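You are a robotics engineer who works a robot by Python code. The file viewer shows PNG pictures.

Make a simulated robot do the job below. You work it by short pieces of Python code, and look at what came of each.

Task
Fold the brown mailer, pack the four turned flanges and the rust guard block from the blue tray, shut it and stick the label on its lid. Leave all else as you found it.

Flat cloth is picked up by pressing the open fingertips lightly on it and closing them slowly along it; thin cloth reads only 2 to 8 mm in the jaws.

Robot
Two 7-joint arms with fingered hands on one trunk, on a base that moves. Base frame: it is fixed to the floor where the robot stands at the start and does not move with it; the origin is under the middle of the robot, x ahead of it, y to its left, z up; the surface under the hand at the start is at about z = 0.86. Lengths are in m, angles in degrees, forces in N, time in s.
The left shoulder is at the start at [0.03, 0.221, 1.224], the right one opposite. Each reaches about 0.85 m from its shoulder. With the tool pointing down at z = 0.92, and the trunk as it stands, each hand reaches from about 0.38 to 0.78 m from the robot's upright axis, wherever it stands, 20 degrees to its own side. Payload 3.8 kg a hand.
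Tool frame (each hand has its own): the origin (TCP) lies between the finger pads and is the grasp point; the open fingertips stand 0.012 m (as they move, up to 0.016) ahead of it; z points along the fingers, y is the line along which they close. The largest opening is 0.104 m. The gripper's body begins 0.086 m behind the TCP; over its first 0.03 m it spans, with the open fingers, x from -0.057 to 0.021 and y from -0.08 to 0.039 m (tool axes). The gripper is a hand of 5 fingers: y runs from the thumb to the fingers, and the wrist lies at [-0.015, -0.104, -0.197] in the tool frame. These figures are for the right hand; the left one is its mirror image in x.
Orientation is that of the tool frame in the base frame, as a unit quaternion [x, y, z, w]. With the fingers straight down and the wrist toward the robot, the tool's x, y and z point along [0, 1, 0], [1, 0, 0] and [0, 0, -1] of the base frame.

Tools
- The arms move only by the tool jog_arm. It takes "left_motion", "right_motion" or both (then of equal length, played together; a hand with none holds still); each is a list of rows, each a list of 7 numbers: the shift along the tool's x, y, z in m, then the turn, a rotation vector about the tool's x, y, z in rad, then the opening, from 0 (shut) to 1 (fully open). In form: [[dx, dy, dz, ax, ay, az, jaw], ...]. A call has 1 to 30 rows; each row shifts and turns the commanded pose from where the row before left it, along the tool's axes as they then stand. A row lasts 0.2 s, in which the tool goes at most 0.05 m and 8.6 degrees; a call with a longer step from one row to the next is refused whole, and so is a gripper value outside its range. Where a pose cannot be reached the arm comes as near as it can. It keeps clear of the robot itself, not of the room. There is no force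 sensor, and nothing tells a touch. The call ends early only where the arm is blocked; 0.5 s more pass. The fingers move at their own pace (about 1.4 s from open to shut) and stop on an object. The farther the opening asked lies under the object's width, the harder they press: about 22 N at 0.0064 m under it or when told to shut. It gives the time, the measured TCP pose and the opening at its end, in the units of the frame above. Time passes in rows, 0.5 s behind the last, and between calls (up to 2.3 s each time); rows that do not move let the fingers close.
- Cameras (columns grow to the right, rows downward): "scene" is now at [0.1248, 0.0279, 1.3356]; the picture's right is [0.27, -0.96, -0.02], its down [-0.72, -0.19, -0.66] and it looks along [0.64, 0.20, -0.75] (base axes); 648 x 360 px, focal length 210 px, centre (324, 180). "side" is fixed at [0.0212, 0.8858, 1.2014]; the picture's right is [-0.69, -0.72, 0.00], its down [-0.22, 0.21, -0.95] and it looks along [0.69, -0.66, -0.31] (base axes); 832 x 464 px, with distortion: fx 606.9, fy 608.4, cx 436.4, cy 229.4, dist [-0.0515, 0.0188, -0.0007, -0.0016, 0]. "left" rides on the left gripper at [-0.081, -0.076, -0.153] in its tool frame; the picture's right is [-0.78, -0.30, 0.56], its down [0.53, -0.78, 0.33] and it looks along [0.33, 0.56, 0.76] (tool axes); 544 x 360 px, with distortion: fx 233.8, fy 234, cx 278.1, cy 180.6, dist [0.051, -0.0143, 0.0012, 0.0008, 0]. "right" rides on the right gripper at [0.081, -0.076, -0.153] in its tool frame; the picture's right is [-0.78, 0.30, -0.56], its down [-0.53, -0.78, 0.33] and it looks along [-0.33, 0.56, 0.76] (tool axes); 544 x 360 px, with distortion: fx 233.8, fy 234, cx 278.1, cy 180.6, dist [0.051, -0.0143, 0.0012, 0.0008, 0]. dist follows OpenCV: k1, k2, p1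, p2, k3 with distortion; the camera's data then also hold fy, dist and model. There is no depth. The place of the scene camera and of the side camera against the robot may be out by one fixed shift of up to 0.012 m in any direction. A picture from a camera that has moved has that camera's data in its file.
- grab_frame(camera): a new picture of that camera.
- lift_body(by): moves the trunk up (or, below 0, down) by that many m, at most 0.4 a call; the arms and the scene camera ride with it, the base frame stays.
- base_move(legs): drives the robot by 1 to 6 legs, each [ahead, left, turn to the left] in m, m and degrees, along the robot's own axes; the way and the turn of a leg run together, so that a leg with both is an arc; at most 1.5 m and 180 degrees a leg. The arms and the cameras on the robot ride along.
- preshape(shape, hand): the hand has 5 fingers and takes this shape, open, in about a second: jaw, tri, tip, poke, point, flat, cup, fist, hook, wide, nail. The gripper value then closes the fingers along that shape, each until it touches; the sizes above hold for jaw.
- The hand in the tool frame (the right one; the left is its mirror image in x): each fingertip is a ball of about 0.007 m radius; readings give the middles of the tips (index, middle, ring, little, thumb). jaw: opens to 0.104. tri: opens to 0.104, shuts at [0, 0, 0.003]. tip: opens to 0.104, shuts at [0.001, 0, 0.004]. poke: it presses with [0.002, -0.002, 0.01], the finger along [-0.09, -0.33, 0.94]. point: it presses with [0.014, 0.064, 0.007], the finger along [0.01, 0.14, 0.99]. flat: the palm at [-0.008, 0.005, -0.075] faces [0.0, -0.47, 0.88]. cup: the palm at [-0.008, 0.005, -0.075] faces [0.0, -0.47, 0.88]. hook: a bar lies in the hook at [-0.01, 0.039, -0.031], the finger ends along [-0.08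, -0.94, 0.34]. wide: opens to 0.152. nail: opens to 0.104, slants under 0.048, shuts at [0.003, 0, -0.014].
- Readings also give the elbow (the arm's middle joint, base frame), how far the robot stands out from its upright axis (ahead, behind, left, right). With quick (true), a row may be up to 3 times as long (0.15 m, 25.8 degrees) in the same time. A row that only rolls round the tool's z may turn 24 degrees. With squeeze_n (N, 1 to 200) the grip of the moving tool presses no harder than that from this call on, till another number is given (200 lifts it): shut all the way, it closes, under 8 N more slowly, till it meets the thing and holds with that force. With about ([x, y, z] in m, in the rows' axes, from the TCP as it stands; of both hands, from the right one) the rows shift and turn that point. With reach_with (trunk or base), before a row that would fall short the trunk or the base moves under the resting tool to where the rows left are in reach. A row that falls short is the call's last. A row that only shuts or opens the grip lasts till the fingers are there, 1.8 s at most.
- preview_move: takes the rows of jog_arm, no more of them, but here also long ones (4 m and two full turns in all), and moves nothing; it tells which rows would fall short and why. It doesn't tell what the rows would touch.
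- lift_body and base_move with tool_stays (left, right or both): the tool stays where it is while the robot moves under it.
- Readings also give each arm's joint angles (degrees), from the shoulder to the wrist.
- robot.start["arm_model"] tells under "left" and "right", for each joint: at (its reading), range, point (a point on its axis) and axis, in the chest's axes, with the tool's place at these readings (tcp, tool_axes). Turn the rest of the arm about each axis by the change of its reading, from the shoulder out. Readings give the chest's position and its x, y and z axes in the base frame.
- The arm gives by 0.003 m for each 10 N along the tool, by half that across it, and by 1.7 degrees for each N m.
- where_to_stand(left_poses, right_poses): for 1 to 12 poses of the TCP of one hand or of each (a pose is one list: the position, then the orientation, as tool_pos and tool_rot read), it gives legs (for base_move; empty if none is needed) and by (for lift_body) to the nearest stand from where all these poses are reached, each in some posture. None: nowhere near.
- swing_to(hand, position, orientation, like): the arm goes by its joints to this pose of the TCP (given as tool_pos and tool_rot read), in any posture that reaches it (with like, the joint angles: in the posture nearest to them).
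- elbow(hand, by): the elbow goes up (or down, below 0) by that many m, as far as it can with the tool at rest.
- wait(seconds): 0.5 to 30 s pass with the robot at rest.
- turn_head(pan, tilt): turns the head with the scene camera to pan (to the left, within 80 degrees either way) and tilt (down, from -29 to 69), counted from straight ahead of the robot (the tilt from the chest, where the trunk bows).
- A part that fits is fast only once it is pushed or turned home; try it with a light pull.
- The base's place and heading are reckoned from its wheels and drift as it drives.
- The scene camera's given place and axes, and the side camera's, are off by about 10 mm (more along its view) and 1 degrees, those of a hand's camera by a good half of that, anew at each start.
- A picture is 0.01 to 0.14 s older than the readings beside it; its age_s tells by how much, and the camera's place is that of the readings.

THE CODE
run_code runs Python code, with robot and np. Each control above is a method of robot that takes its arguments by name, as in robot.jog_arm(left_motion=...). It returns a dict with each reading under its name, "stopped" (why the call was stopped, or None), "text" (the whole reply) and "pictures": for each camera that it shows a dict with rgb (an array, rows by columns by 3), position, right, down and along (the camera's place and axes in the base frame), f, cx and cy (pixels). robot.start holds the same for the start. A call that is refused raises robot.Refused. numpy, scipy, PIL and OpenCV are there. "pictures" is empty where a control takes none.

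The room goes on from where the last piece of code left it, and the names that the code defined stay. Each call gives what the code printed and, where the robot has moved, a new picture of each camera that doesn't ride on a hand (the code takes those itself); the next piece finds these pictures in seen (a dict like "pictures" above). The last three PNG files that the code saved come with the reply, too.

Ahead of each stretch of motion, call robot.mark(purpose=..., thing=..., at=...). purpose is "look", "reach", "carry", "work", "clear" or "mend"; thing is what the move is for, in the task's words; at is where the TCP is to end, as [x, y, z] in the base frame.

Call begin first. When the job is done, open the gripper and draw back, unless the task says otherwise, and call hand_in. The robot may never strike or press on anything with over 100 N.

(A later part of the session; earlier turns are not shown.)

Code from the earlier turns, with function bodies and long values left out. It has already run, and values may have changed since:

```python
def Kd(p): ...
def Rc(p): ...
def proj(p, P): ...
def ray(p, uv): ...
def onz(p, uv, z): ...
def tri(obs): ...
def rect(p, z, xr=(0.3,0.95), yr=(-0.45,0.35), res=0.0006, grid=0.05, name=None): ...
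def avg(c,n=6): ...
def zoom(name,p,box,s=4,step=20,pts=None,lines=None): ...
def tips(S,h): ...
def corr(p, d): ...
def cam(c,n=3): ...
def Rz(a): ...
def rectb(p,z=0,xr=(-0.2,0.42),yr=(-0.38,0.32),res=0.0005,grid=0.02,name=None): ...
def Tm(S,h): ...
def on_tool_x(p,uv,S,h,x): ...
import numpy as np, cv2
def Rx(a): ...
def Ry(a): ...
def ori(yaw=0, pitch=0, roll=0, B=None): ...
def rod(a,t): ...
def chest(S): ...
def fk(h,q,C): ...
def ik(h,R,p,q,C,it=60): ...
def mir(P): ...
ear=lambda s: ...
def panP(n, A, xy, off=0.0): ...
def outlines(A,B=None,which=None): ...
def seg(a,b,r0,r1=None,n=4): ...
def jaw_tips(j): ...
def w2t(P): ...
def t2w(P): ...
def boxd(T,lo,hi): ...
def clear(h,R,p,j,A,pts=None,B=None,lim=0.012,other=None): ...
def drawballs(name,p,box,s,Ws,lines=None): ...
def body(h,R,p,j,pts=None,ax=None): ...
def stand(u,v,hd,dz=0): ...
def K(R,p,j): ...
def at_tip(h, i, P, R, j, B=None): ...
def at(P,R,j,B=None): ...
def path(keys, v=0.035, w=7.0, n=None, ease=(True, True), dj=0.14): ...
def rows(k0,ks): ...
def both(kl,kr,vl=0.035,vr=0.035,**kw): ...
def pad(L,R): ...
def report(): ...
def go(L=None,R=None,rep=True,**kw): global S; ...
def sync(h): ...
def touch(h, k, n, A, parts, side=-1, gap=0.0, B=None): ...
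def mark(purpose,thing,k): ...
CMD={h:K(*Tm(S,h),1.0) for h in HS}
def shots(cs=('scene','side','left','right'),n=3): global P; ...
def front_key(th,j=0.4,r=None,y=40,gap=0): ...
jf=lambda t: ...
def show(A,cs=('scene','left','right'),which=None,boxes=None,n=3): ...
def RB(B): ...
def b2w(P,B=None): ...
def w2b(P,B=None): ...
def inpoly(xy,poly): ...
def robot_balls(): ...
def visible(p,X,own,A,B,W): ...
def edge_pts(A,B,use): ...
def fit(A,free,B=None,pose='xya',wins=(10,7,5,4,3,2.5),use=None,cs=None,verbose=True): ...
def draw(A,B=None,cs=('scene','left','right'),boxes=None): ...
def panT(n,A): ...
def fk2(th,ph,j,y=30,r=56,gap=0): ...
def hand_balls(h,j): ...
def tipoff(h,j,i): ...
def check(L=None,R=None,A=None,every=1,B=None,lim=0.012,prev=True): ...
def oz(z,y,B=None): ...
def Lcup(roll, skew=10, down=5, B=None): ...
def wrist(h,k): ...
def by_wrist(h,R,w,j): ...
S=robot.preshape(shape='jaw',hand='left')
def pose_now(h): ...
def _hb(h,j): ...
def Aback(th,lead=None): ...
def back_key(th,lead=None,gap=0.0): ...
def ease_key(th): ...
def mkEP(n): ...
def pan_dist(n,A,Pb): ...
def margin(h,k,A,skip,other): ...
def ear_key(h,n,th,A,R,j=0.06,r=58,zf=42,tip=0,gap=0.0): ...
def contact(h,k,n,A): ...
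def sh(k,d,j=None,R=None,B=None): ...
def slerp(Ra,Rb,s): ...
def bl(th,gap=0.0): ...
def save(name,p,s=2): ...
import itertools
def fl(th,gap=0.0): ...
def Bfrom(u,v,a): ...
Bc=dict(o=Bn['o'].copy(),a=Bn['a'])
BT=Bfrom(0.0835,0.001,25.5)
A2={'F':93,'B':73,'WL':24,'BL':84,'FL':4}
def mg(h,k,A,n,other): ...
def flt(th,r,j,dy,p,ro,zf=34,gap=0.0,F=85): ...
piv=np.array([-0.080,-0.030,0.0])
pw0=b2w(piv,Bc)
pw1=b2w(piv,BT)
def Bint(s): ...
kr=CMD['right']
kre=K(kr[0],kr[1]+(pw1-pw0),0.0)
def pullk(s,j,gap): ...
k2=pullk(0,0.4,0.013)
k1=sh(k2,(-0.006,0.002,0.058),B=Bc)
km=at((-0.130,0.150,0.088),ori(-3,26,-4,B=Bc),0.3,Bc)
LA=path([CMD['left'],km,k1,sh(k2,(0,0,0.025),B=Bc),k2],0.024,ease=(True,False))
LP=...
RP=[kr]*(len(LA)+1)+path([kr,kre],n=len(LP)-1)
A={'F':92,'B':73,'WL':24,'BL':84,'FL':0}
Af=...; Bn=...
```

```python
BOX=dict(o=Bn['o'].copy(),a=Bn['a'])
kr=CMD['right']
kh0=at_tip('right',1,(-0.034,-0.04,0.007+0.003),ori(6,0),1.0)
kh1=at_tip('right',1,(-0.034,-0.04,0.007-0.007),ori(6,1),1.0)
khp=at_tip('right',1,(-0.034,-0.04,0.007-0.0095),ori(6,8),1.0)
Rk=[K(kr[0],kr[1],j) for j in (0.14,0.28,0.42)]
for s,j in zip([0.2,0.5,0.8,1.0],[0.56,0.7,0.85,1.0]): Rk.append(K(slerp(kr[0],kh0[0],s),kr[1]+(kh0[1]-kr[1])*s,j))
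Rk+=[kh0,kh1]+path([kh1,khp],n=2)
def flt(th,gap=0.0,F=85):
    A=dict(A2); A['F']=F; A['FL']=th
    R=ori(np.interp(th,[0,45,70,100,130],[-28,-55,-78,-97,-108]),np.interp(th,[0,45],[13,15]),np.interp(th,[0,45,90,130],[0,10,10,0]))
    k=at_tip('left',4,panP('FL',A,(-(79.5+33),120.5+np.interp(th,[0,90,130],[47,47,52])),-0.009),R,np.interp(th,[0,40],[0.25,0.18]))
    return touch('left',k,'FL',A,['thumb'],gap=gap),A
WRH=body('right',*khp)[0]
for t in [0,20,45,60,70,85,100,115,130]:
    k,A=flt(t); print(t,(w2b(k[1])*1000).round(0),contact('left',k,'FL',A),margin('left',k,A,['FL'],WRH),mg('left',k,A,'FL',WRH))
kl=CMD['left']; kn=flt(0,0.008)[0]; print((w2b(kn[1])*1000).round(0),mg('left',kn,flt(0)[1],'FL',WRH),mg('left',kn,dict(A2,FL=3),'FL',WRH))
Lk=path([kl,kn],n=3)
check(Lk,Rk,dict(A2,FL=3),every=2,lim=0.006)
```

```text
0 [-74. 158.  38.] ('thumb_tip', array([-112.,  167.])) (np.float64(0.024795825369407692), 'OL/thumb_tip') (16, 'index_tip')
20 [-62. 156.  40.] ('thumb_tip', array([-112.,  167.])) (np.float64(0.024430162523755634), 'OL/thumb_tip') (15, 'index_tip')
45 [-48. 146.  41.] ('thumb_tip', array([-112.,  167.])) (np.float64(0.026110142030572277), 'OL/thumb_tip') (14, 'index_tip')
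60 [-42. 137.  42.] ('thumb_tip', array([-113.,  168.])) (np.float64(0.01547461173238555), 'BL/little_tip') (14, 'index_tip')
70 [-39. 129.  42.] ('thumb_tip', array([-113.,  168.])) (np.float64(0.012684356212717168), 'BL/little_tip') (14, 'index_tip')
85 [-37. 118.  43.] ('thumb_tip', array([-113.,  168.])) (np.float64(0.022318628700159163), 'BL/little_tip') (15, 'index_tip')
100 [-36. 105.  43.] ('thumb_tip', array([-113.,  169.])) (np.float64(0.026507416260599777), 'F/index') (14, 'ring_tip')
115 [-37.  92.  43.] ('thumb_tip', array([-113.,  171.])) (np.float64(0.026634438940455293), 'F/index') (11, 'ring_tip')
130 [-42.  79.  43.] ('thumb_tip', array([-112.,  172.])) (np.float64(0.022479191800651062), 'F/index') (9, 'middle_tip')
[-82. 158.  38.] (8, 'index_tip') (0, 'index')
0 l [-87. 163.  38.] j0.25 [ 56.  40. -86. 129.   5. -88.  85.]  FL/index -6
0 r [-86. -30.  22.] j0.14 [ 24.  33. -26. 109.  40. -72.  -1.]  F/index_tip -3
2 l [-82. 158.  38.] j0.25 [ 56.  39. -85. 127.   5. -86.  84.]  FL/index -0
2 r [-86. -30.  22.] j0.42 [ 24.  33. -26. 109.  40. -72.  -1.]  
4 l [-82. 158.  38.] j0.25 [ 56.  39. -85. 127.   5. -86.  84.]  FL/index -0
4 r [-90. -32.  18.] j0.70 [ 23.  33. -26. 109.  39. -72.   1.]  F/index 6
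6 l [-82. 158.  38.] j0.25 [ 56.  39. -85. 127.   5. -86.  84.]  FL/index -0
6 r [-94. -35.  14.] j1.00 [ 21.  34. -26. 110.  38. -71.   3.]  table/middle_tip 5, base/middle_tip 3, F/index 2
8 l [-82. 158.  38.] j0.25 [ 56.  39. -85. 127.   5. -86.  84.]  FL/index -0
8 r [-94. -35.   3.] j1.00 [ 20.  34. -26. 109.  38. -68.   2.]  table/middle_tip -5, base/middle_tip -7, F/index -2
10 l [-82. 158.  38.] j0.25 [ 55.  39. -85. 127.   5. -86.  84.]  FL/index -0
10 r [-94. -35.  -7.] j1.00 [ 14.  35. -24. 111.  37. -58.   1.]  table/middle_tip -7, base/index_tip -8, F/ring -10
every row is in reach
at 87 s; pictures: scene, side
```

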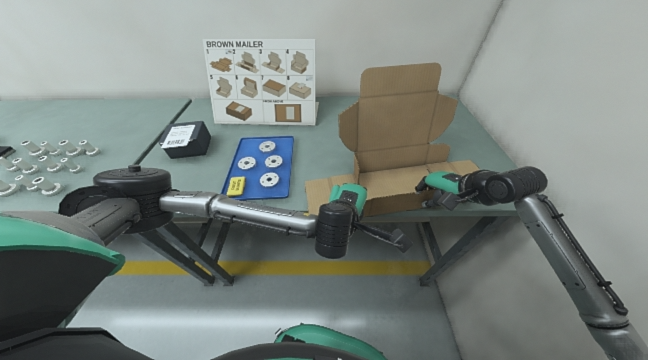

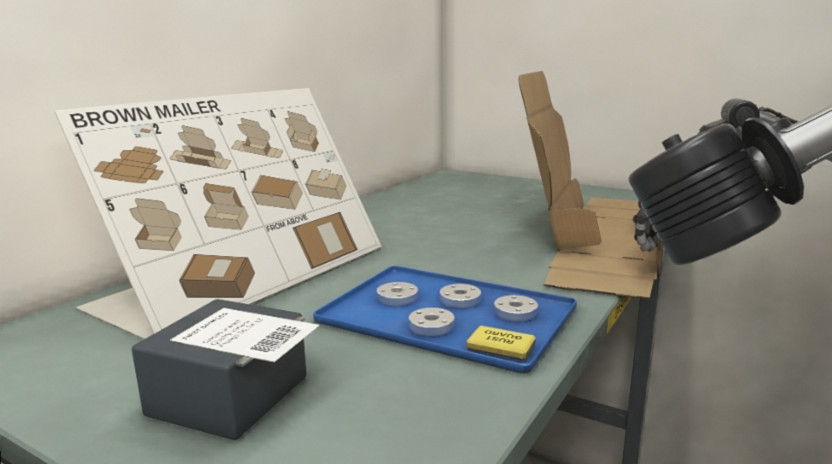

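```python
mark('work','base of the brown mailer, held down',Rk[-1])
go(Lk,Rk)
shots()
A={'F':87,'B':73,'WL':24,'BL':84,'FL':2}
Af,Bn=fit(A,['B','F','FL'],B=BOX)
print((w2b(tips(S,'right'),Bn)*1000).round(0))
draw(Af,Bn)
```

```text
left box [-83.7 157.4  40.1] off cmd (box axes, mm) [-1.6 -0.9  2.5] 0.2 deg w 0.0259 [57.5, 39.2, -86.2, 127.5, 6.2, -86.5, 85.2] elbow [-0.11  0.53  0.22]
right box [-92.9 -37.7   0.2] off cmd (box axes, mm) [ 0.9 -2.4  7.2] 1.5 deg w 0.0992 [12.9, 34.9, -22.0, 111.9, 37.0, -57.4, -0.5] elbow [-0.44 -0.17  0.12]
t 90.8 stopped None chest [-0.0104, -0.0, 1.2248] [0.0024, -0.0018, -0.0]
fit table [83.3 -0.7  2.2] a 25.8 p 0.0 r 0.0 B=73.5(0.1) F=82.5(0.2) FL=0.0(1.0) n [565, 466, 294, 238] med 0.44
[[ -36.  -25.    7.]
 [ -31.  -42.    7.]
 [ -33.  -59.   10.]
 [ -36.  -74.   30.]
 [-151.  -44.  -11.]]
at 91 s; pictures: scene, side, a.png, b.png, c.png
```

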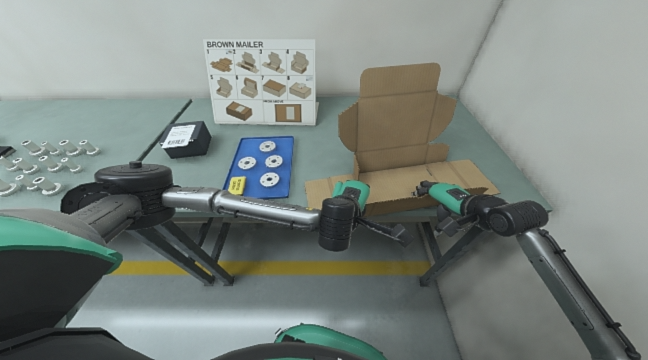

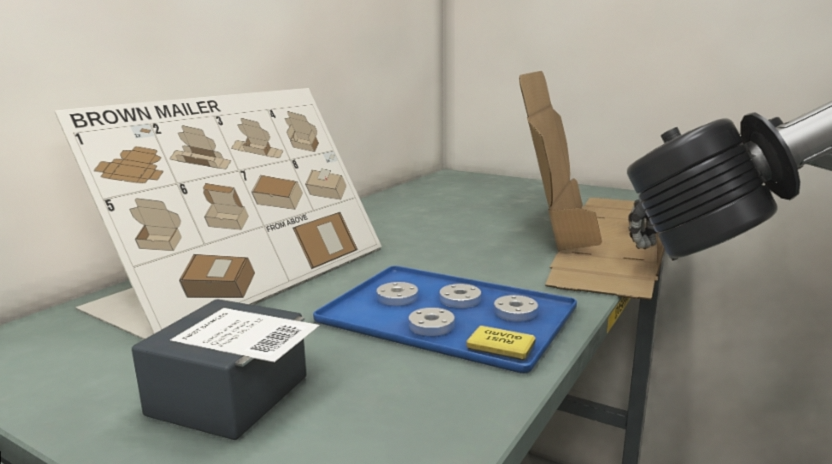

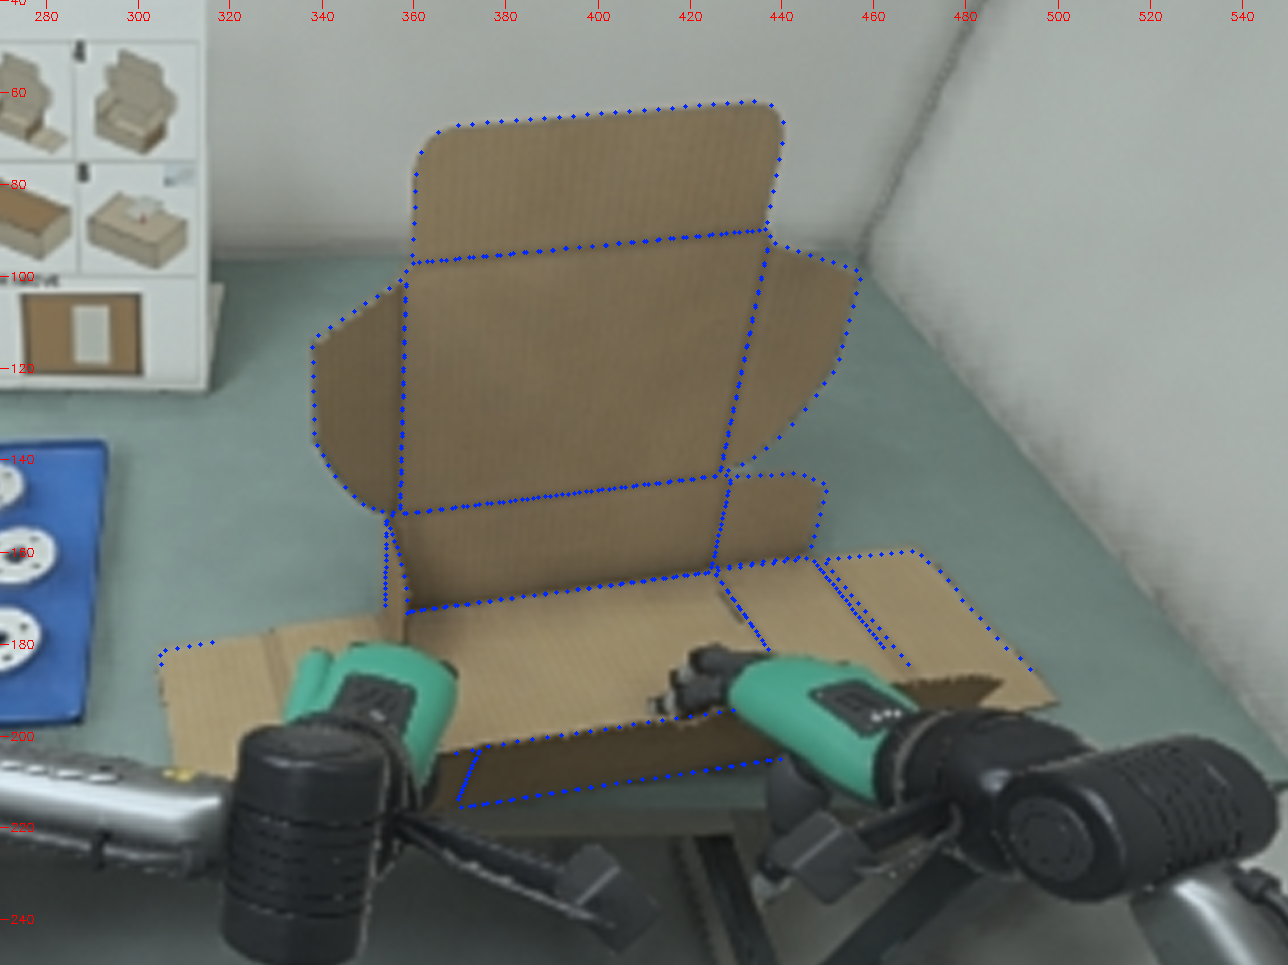

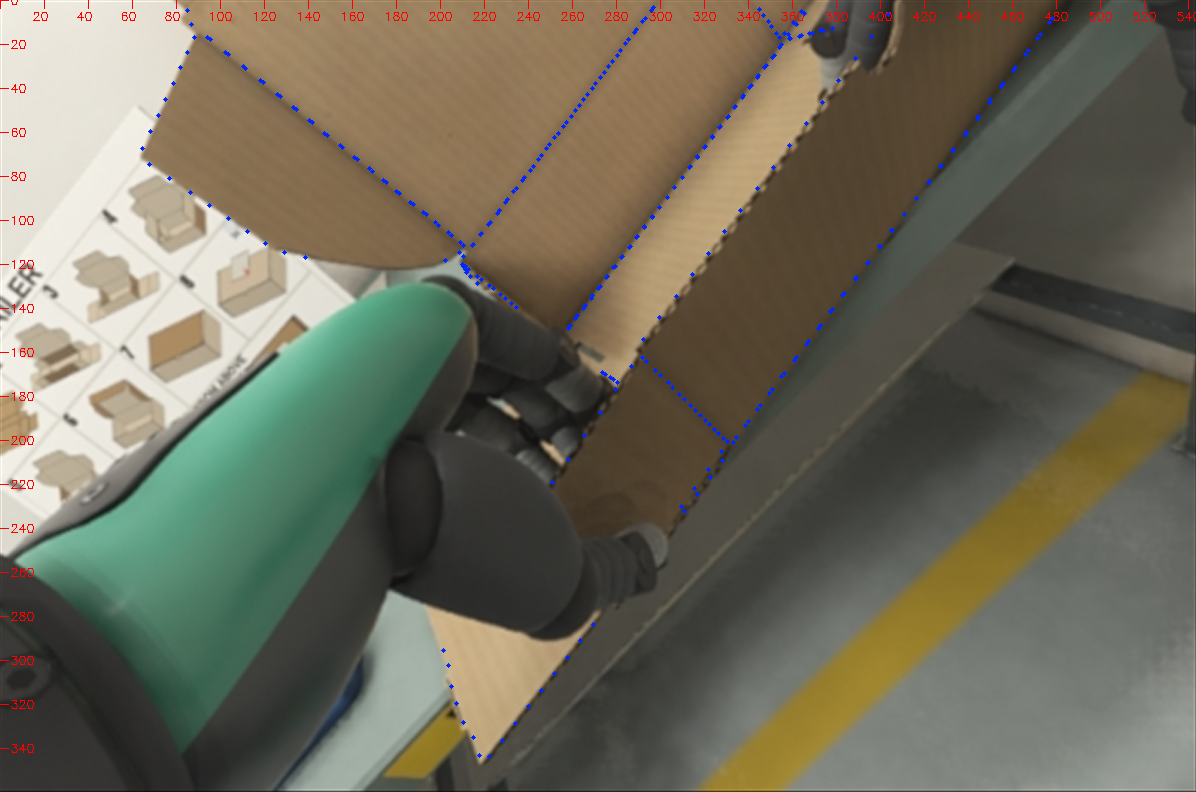

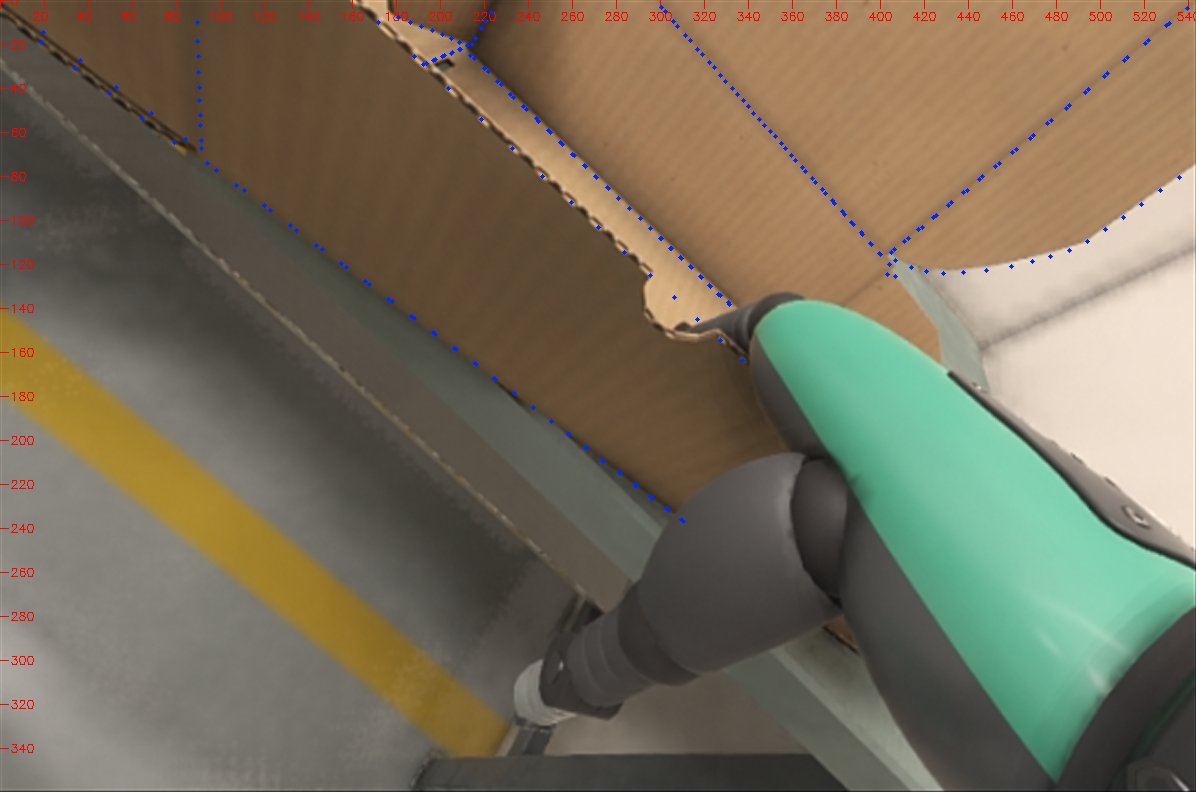

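```python
BOX=dict(o=Bn['o'].copy(),a=Bn['a']); WRH=body('right',*pose_now('right')[:2],1.0)[0]
A2={'F':82.5,'B':73.5,'WL':24,'BL':84,'FL':0}
LF=path([CMD['left']]+[flt(t,F=82.5)[0] for t in [0,20,45,58]],0.014)
check(LF,None,A2,every=2,lim=-0.05,prev=False)
mark('work','front-left ear of the brown mailer',flt(130,F=82.5)[0])
go(LF)
shots()
Af,Bn=fit(dict(A2,FL=56),['B','F','FL'],B=BOX)
draw(Af,Bn)
```

```text
0 l [-75. 158.  38.] j0.25 [ 58.  39. -86. 127.   7. -86.  85.]  
2 l [-63. 156.  40.] j0.22 [ 61.  44. -87. 127.   9. -75.  75.]  
4 l [-51. 148.  42.] j0.18 [ 64.  46. -89. 125.  10. -64.  64.]  
6 l [-45. 140.  43.] j0.18 [ 67.  49. -91. 123.  17. -50.  53.]  
7 l [-44. 138.  43.] j0.18 [ 68.  50. -91. 122.  20. -46.  49.]  
left box [-45.1 135.9  45.1] off cmd (box axes, mm) [-1.2 -2.2  1.9] 0.4 deg w 0.0193 [68.9, 49.7, -91.4, 121.5, 19.7, -46.1, 49.6] elbow [-0.1   0.57  0.27]
right box [-92.  -36.8   0.1] off cmd (box axes, mm) [ 2.3 -2.   7.1] 1.8 deg w 0.0992 [13.1, 34.8, -22.0, 111.7, 37.1, -57.3, -0.7] elbow [-0.44 -0.17  0.12]
t 92.9 stopped None chest [-0.0099, 0.0005, 1.2249] [0.0024, -0.0018, -0.0]
fit table [83.4 -1.2  2.2] a 25.9 p 0.0 r 0.0 B=73.4(0.0) F=84.8(0.2) FL=47.5(0.6) n [551, 512, 408, 235] med 0.48
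at 93 s; pictures: scene, side, a.png, b.png, c.png
```

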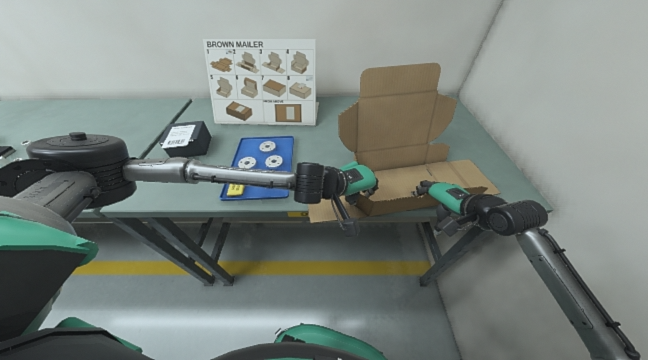

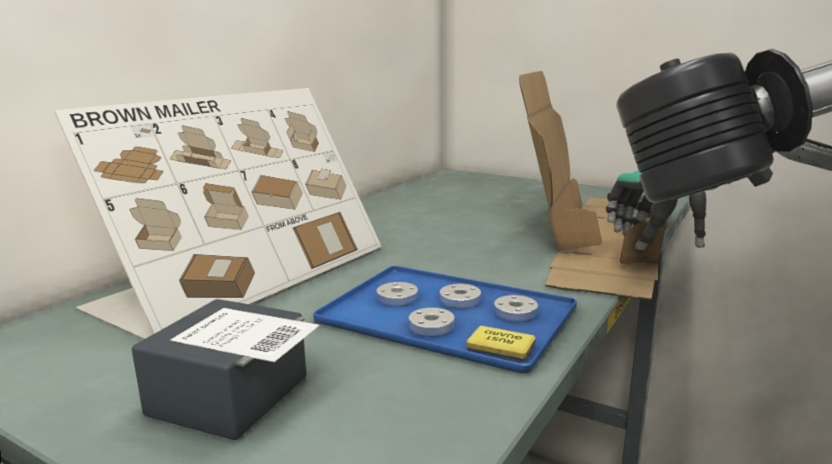

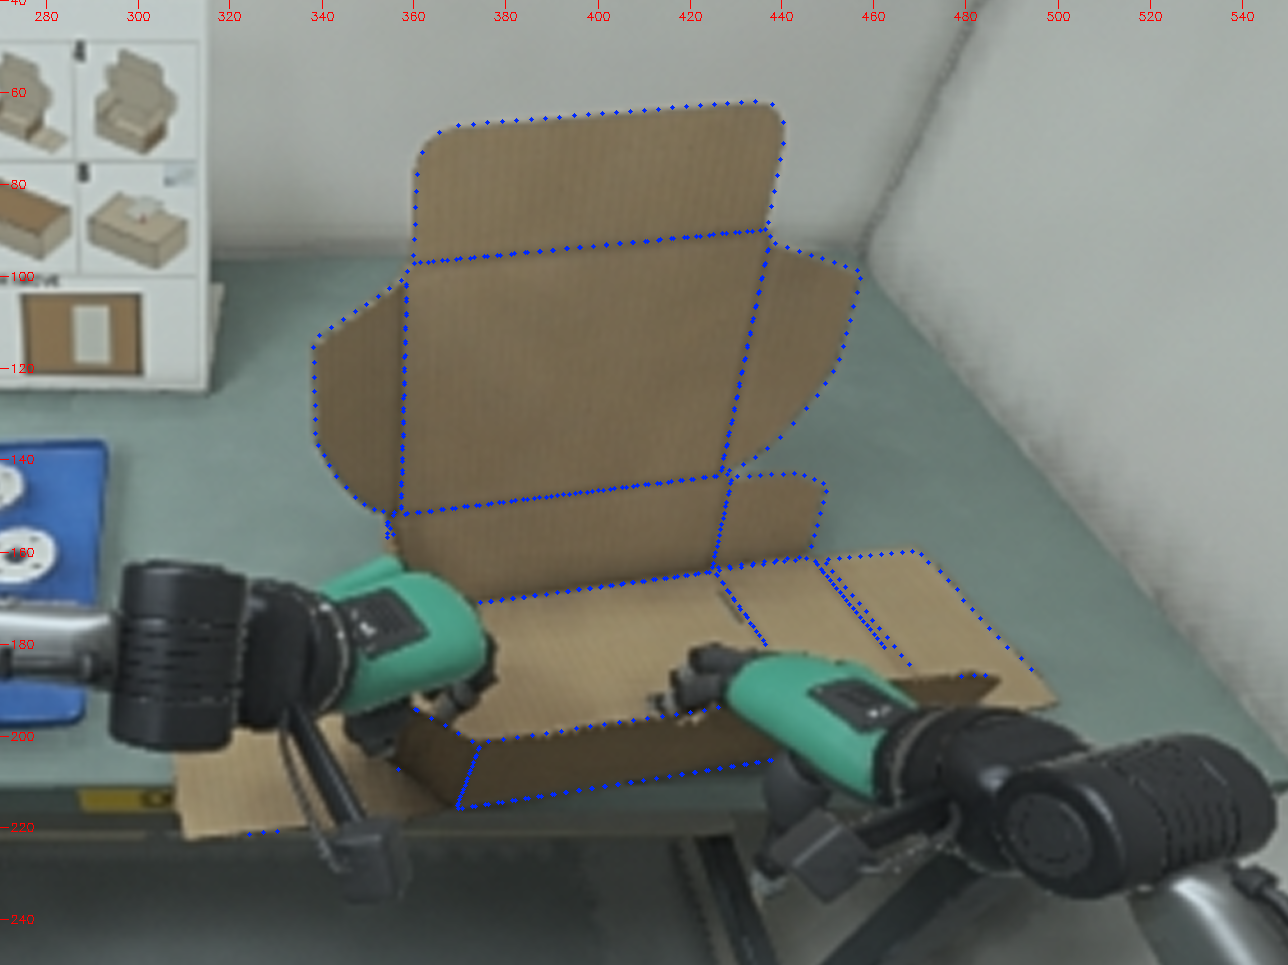

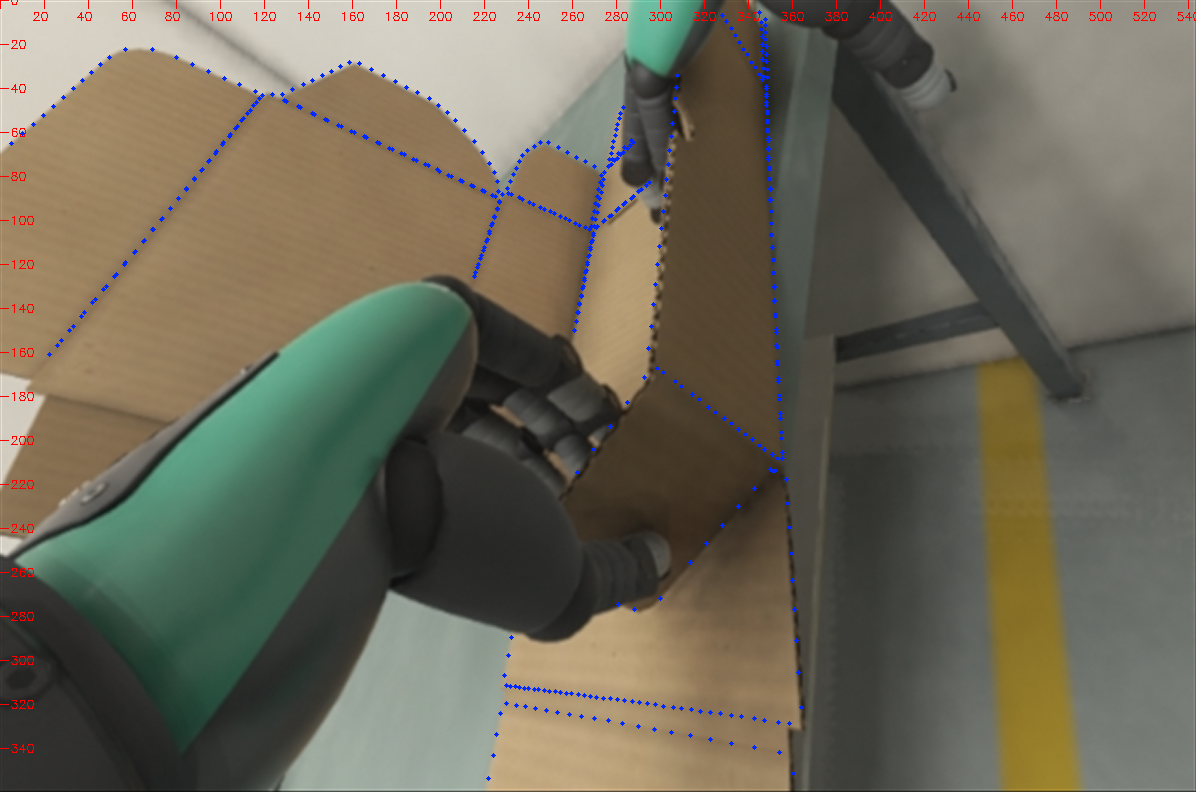

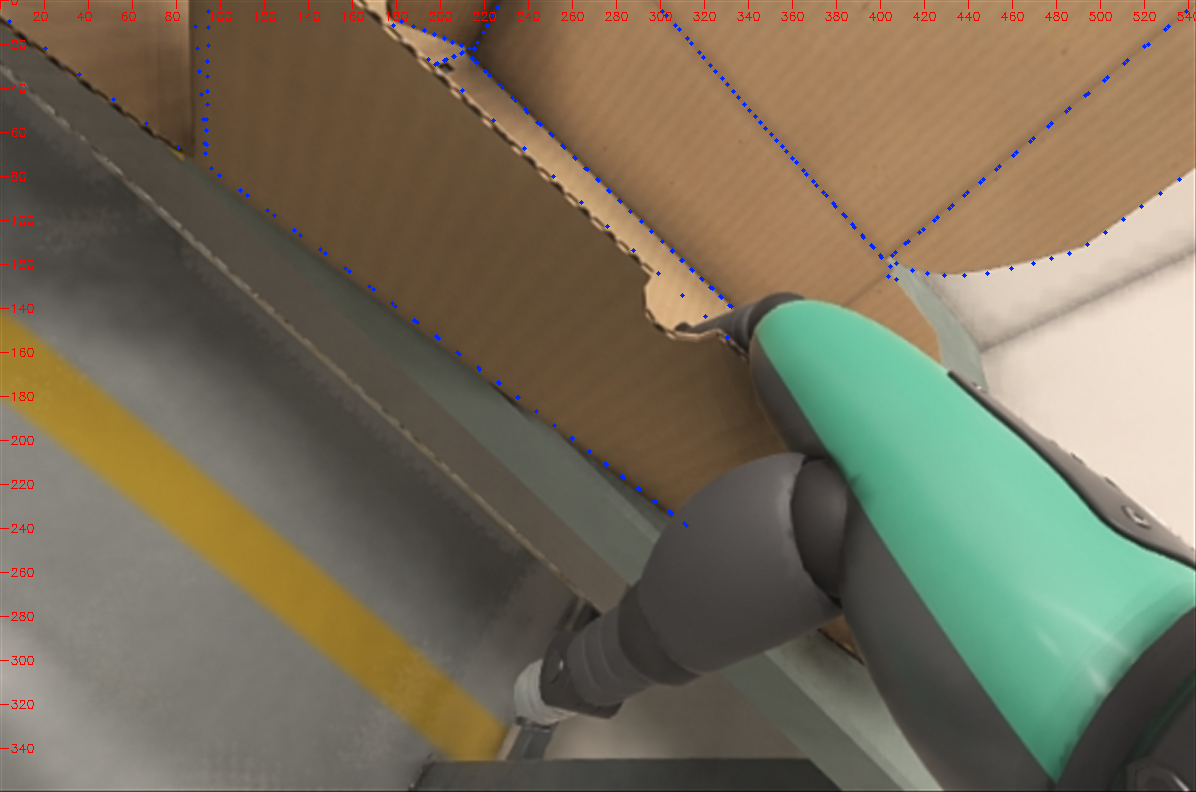

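```python
print(S['left_fingertips'])
T=w2b(tips(S,'left'),Bn); print((T*1000).round(0), (pan_dist('FL',Af,T)*1000).round(1))
LF=path([CMD['left']]+[flt(t,F=84)[0] for t in [70,85,100,115,128,134]],0.014)
check(LF,None,dict(A2,FL=134),every=2,lim=-0.05,prev=False)
go(LF)
shots()
Af,Bn=fit(dict(A2,FL=126),['B','F','FL'],B=BOX)
draw(Af,Bn)
```

```text
[[-0.0064, 0.016, 0.004], [0.0108, 0.0173, 0.0045], [0.0267, 0.0173, 0.0002], [0.0417, 0.0191, -0.0125], [0.0, -0.0238, 0.004]]
[[-44. 119.  44.]
 [-28. 124.  47.]
 [-15. 131.  54.]
 [ -4. 137.  69.]
 [-52. 157.  35.]] [26.6 33.8 38.1 41.9  5.1]
0 l [-43. 136.  43.] j0.18 [ 70.  50. -92. 121.  22. -43.  46.]  
2 l [-39. 124.  43.] j0.18 [ 78.  50. -98. 115.  39. -29.  28.]  
4 l [-37. 106.  44.] j0.18 [  96.   42. -118.  105.   90.  -12.  -16.]  
6 l [-41.  81.  44.] j0.18 [ 81.  38. -98.  91. 120. -32. -53.]  
7 l [-44.  76.  43.] j0.18 [ 80.  36. -97.  89. 120. -33. -53.]  
left box [-42.9  76.7  45.4] off cmd (box axes, mm) [1.5 0.8 2. ] 0.4 deg w 0.0174 [83.2, 36.0, -100.4, 89.1, 124.1, -31.9, -55.9] elbow [-0.06  0.5   0.31]
right box [-91.6 -35.9   1.8] off cmd (box axes, mm) [ 2.6 -1.2  8.8] 1.9 deg w 0.0992 [12.9, 34.9, -21.9, 112.0, 36.9, -57.2, -0.5] elbow [-0.45 -0.17  0.12]
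t 95.1 stopped None chest [-0.0102, 0.0002, 1.2247] [0.0024, -0.0018, -0.0]
fit table [81.4 -0.7  2.2] a 25.3 p 0.0 r 0.0 B=73.3(0.1) F=86.0(0.2) FL=130.6(0.5) n [601, 536, 136, 185] med 0.57
at 95 s; pictures: scene, side, a.png, b.png, c.png
```

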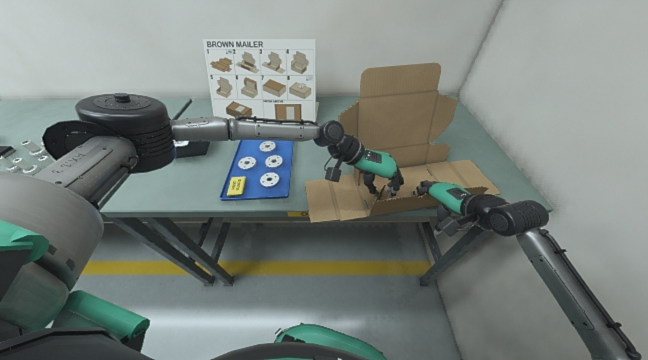

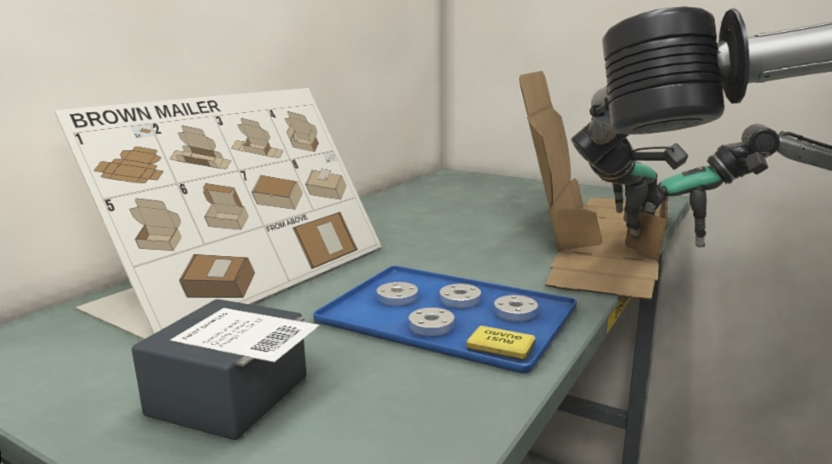

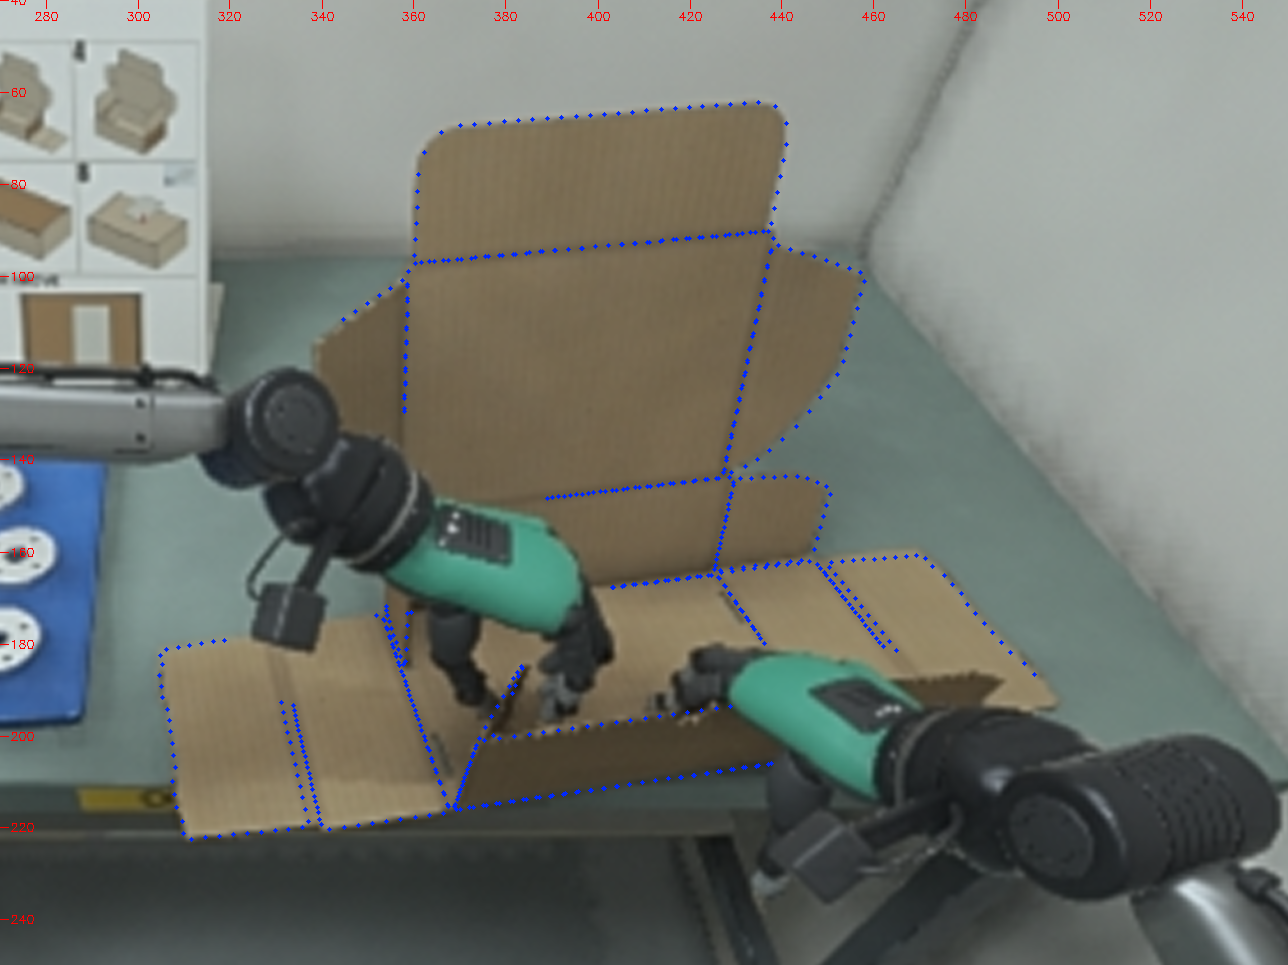

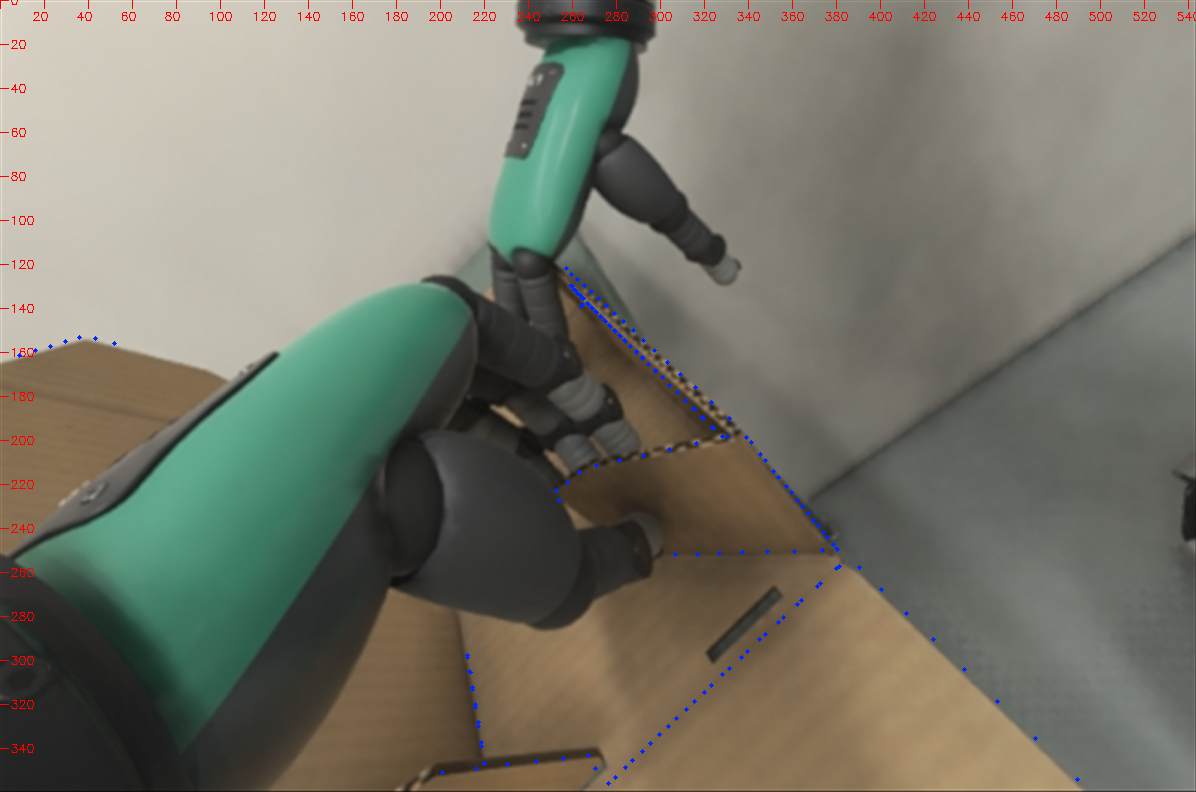

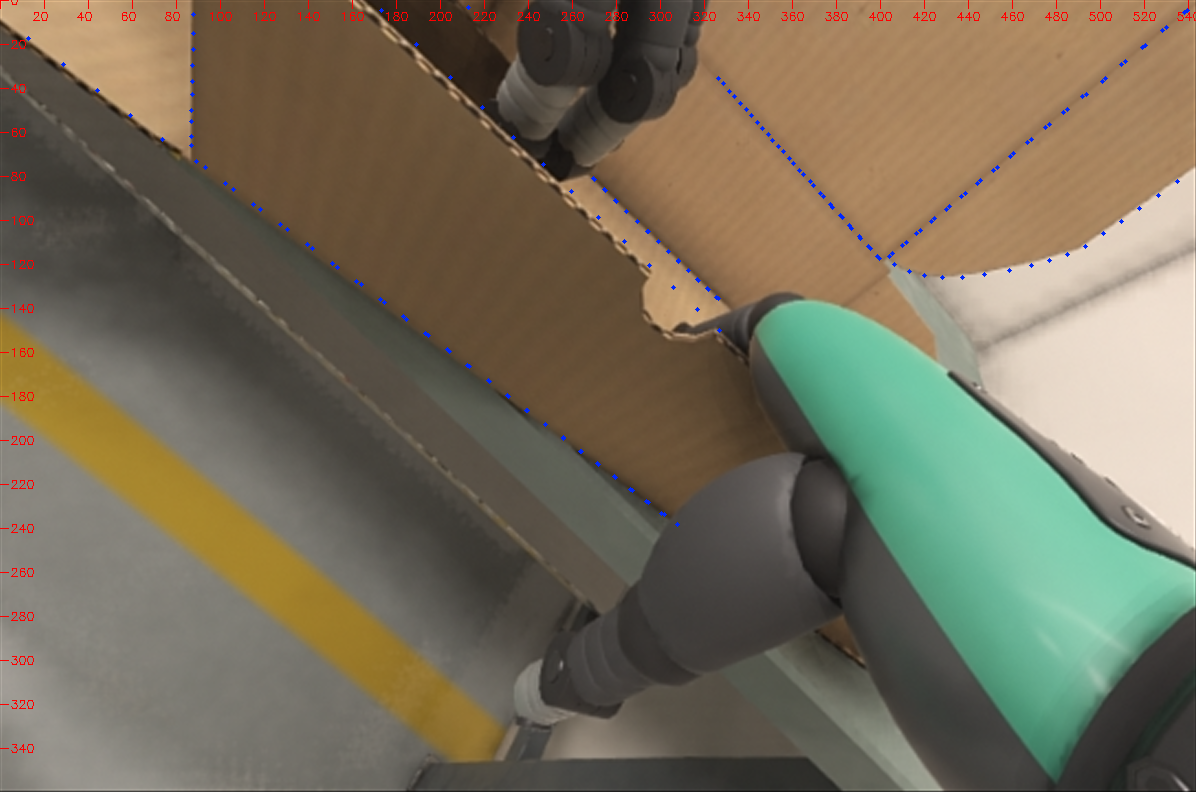

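```python
BOX=dict(o=(Bn['o']+BOX['o'])/2,a=25.5)
A3={'F':84,'B':73.5,'WL':24,'BL':84,'FL':86}
F4=['index','middle','ring','little']
def jd(d): return float(np.clip((d-0.015)/0.104,0,1))
def sideA(h,ol,b,A):
    s='L' if h=='left' else 'R'; A=dict(A); A['O'+s]=ol; A['S'+s]=min(90,b*0.56); A['I'+s]=b-A['S'+s]
    if ol>80: A['B'+s]=90; A['F'+s]=90
    if ol>80: A['B']=np.interp(b,[40,130],[A['B'],86])
    return A
def lift_key(h,ol,A0_,gap=0.0,s0=252,X=None):
    sg=1 if h=='left' else -1; n='IL' if sg>0 else 'IR'
    A=sideA(h,ol,min(36,36*ol/42),A0_); t=[0,10,25,42,60,75,90]
    R=ori(sg*np.interp(ol,t,LY),np.interp(ol,t,LPi))
    k=at_tip(h,1,panP(n,A,(np.interp(ol,t,LX) if X is None else X,sg*s0),-0.0092),R,0.55)
    return touch(h,k,n,A,F4,gap=gap),A
def roll_key(h,phi,A0_,s0=252,yld=0.004,X=-25):
    sg=1 if h=='left' else -1; n='IL' if sg>0 else 'IR'
    A=sideA(h,90,phi-90,A0_); p=np.interp(phi,[126,150,180,210,240,270],[52,46,33,18,6,0])
    Pf=panP(n,A,(X,sg*s0),-0.0082)
    d=(0.123+0.0022+0.006-yld-sg*Pf[1])/np.cos(np.radians(p))
    j=0.55 if phi<135 else jd(d)
    return at_tip(h,1,Pf,ori(-90*sg,p),j),A
LY=[-25,-28,-42,-60,-78,-87,-90]; LPi=[72,72,70,66,60,55,52]; LX=[-56,-55,-50,-42,-33,-27,-25]
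def rep(h,k,A,n,oth):
    print((w2b(k[1])*1000).round(0),'j%.2f'%k[2],contact(h,k,n,A),clear(h,*k,A,None,None,0.012,oth))
for ol in [0,10,25,42,60,75,90]:
    k,A=lift_key('left',ol,A3); print(ol,end=' '); rep('left',k,A,'IL',WRH)
for phi in [126,140,160,180,210,240,260,270]:
    k,A=roll_key('left',phi,A3); print(phi,end=' '); rep('left',k,A,'IL',WRH)
```

```text
0 [-74. 248. -62.] j0.55 ('ring', array([-81., 282.])) table/ring_tip 6, IL/ring 1
10 [-73. 252. -25.] j0.55 ('middle', array([-75., 267.])) table/ring_tip 10, IL/middle 1
25 [-69. 244.  25.] j0.55 ('index_tip', array([-62., 244.])) IL/index_tip -0
42 [-61. 218.  67.] j0.55 ('index_tip', array([-57., 250.])) IL/index_tip -0
60 [-48. 187.  90.] j0.55 ('index_tip', array([-50., 252.])) IL/index_tip -0
75 [-39. 156.  98.] j0.55 ('index_tip', array([-44., 252.])) IL/index_tip -0
90 [-36. 125.  98.] j0.55 ('middle_tip', array([-25., 252.])) IL/middle_tip 0
126 [-36. 125.  98.] j0.55 ('middle_tip', array([-25., 252.])) IL/middle_tip 0
140 [-36. 111.  99.] j0.40 ('middle_tip', array([-25., 252.])) FL/thumb_tip -1, OL/thumb_tip -4, SL/thumb_tip -4, IL/middle_tip 0
160 [-36. 105.  85.] j0.49 ('middle_tip', array([-25., 252.])) FL/thumb_tip -2, OL/thumb_tip -4, SL/thumb_tip 5, IL/middle_tip 0
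180 [-36. 101.  73.] j0.49 ('middle_tip', array([-25., 252.])) FL/thumb_tip -2, OL/thumb_tip -5, SL/thumb 7, IL/middle_tip 0
210 [-36. 101.  57.] j0.41 ('middle_tip', array([-25., 252.])) FL/thumb_tip -2, OL/thumb_tip -5, SL/thumb 6, IL/middle_tip 0
240 [-36. 106.  42.] j0.25 ('middle_tip', array([-25., 252.])) FL/thumb_tip -3, OL/thumb_tip -5, SL/thumb 7, IL/middle_tip 0
260 [-36. 113.  35.] j0.12 ('index_tip', array([-42., 252.])) FL/thumb_tip -2, OL/thumb_tip -5, SL/thumb 9, IL/index_tip 0
270 [-36. 117.  33.] j0.04 ('index_tip', array([-42., 252.])) FL/thumb_tip -2, BL/little_tip 7, OL/thumb_tip -5, SL/thumb 10, IL/index_tip 0
at 95 s; pictures: none, as the robot has not moved
```

```python
C=chest(S)
for j in (0.55,0.8):
    W,lab=body('left',np.eye(3),np.zeros(3),j)
    for f in ('index','middle'):
        print(j,f,[(round(w[1]*1000),round(w[2]*1000),round(w[3]*1000)) for w,l in zip(W,lab) if l.startswith(f)])
for yaw,p,j in itertools.product([-20,-35],[72,85,98],[0.55,0.8]):
    A=dict(A3); R=ori(yaw,p)
    k=at_tip('left',1,panP('IL',A,(-56,250),-0.0092),R,j); k=touch('left',k,'IL',A,F4)
    q,e,er,pts=ik('left',k[0],k[1],np.array([30,35,-70,110,-60,-70,110.]),C,60)
    print(yaw,p,j,(w2b(k[1])*1000).round(0),'tip z',round(w2b(Tm(k)[:3,:3]@np.array([0.011,0.007+0.052*j,0.004])+k[1])[2]*1000) if False else '',contact('left',k,'IL',A),clear('left',*k,A,pts,None,0.012,WRH),q.round(0),round(e*1000),(wrist('left',k) if False else pts[5]).round(2))
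```

```text
0.55 index [(35, 3, 7), (36, -10, 8), (36, -22, 9), (36, -35, 10), (33, -50, 10), (29, -65, 10), (26, -80, 11)]
0.55 middle [(36, 4, 7), (39, -9, 8), (43, -22, 9), (46, -35, 10), (40, -50, 10), (33, -65, 10), (26, -80, 11)]
0.8 index [(48, 3, 7), (46, -10, 8), (43, -23, 9), (41, -36, 10), (36, -50, 10), (31, -65, 10), (26, -80, 11)]
0.8 middle [(49, 4, 7), (49, -9, 8), (49, -22, 9), (49, -35, 10), (41, -50, 10), (34, -65, 10), (26, -80, 11)]
-20 72 0.55 [-74. 245. -61.] tip z  ('ring', array([-84., 278.])) table/middle_tip 7, IL/ring 1 [ 11.  33. -77.  87. -97. -89. 125.] 0 [0.17 0.11 0.76]
-20 72 0.8 [-77. 246. -64.] tip z  ('ring', array([-76., 275.])) table/middle_tip 7, IL/ring 0 [ 11.  32. -78.  86. -98. -89. 125.] 0 [0.16 0.11 0.76]
-20 85 0.55 [-66. 242. -55.] tip z  ('ring', array([-76., 275.])) table/middle_tip 7, IL/ring 0 [  12.   26.  -76.   72. -108.  -97.  133.] 0 [0.19 0.11 0.72]
-20 85 0.8 [-67. 242. -61.] tip z  ('ring', array([-77., 276.])) table/middle_tip 7, IL/ring 0 [  12.   25.  -76.   70. -108.  -97.  134.] 0 [0.19 0.11 0.72]
-20 98 0.55 [-59. 239. -49.] tip z  ('ring', array([-78., 275.])) table/thumb_tip 6, IL/ring 1 [  15.   17.  -73.   53. -117. -106.  142.] 0 [0.22 0.12 0.68]
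-20 98 0.8 [-57. 239. -58.] tip z  ('ring_tip', array([-54., 267.])) table/middle_tip 7, IL/ring_tip -0 [  16.   14.  -73.   48. -116. -108.  144.] 0 [0.22 0.12 0.67]
-35 72 0.55 [-74. 249. -64.] tip z  ('ring', array([-76., 284.])) table/ring_tip 3, IL/ring 0 [  16.   41.  -84.   89. -102.  -82.  136.] 0 [0.17 0.17 0.76]
-35 72 0.8 [-78. 252. -66.] tip z  ('ring', array([-69., 279.])) table/ring_tip 3, IL/ring 1 [  15.   41.  -84.   89. -102.  -82.  137.] 0 [0.16 0.17 0.76]
-35 85 0.55 [-68. 245. -56.] tip z  ('middle', array([-76., 264.])) table/ring_tip 3, IL/middle 1 [  17.   34.  -83.   74. -110.  -93.  144.] 0 [0.19 0.17 0.72]
-35 85 0.8 [-69. 246. -61.] tip z  ('middle', array([-77., 265.])) table/ring_tip 3, IL/middle 0 [  17.   33.  -83.   73. -110.  -93.  144.] 0 [0.19 0.17 0.71]
-35 98 0.55 [-61. 240. -50.] tip z  ('middle', array([-78., 265.])) table/ring_tip 4, IL/middle 0 [  19.   23.  -81.   56. -118. -104.  152.] 0 [0.22 0.16 0.68]
-35 98 0.8 [-60. 239. -58.] tip z  ('ring_tip', array([-50., 266.])) table/ring_tip 3, IL/ring_tip -0 [  19.   21.  -81.   51. -117. -105.  154.] 0 [0.22 0.16 0.67]
at 95 s; pictures: none, as the robot has not moved
```

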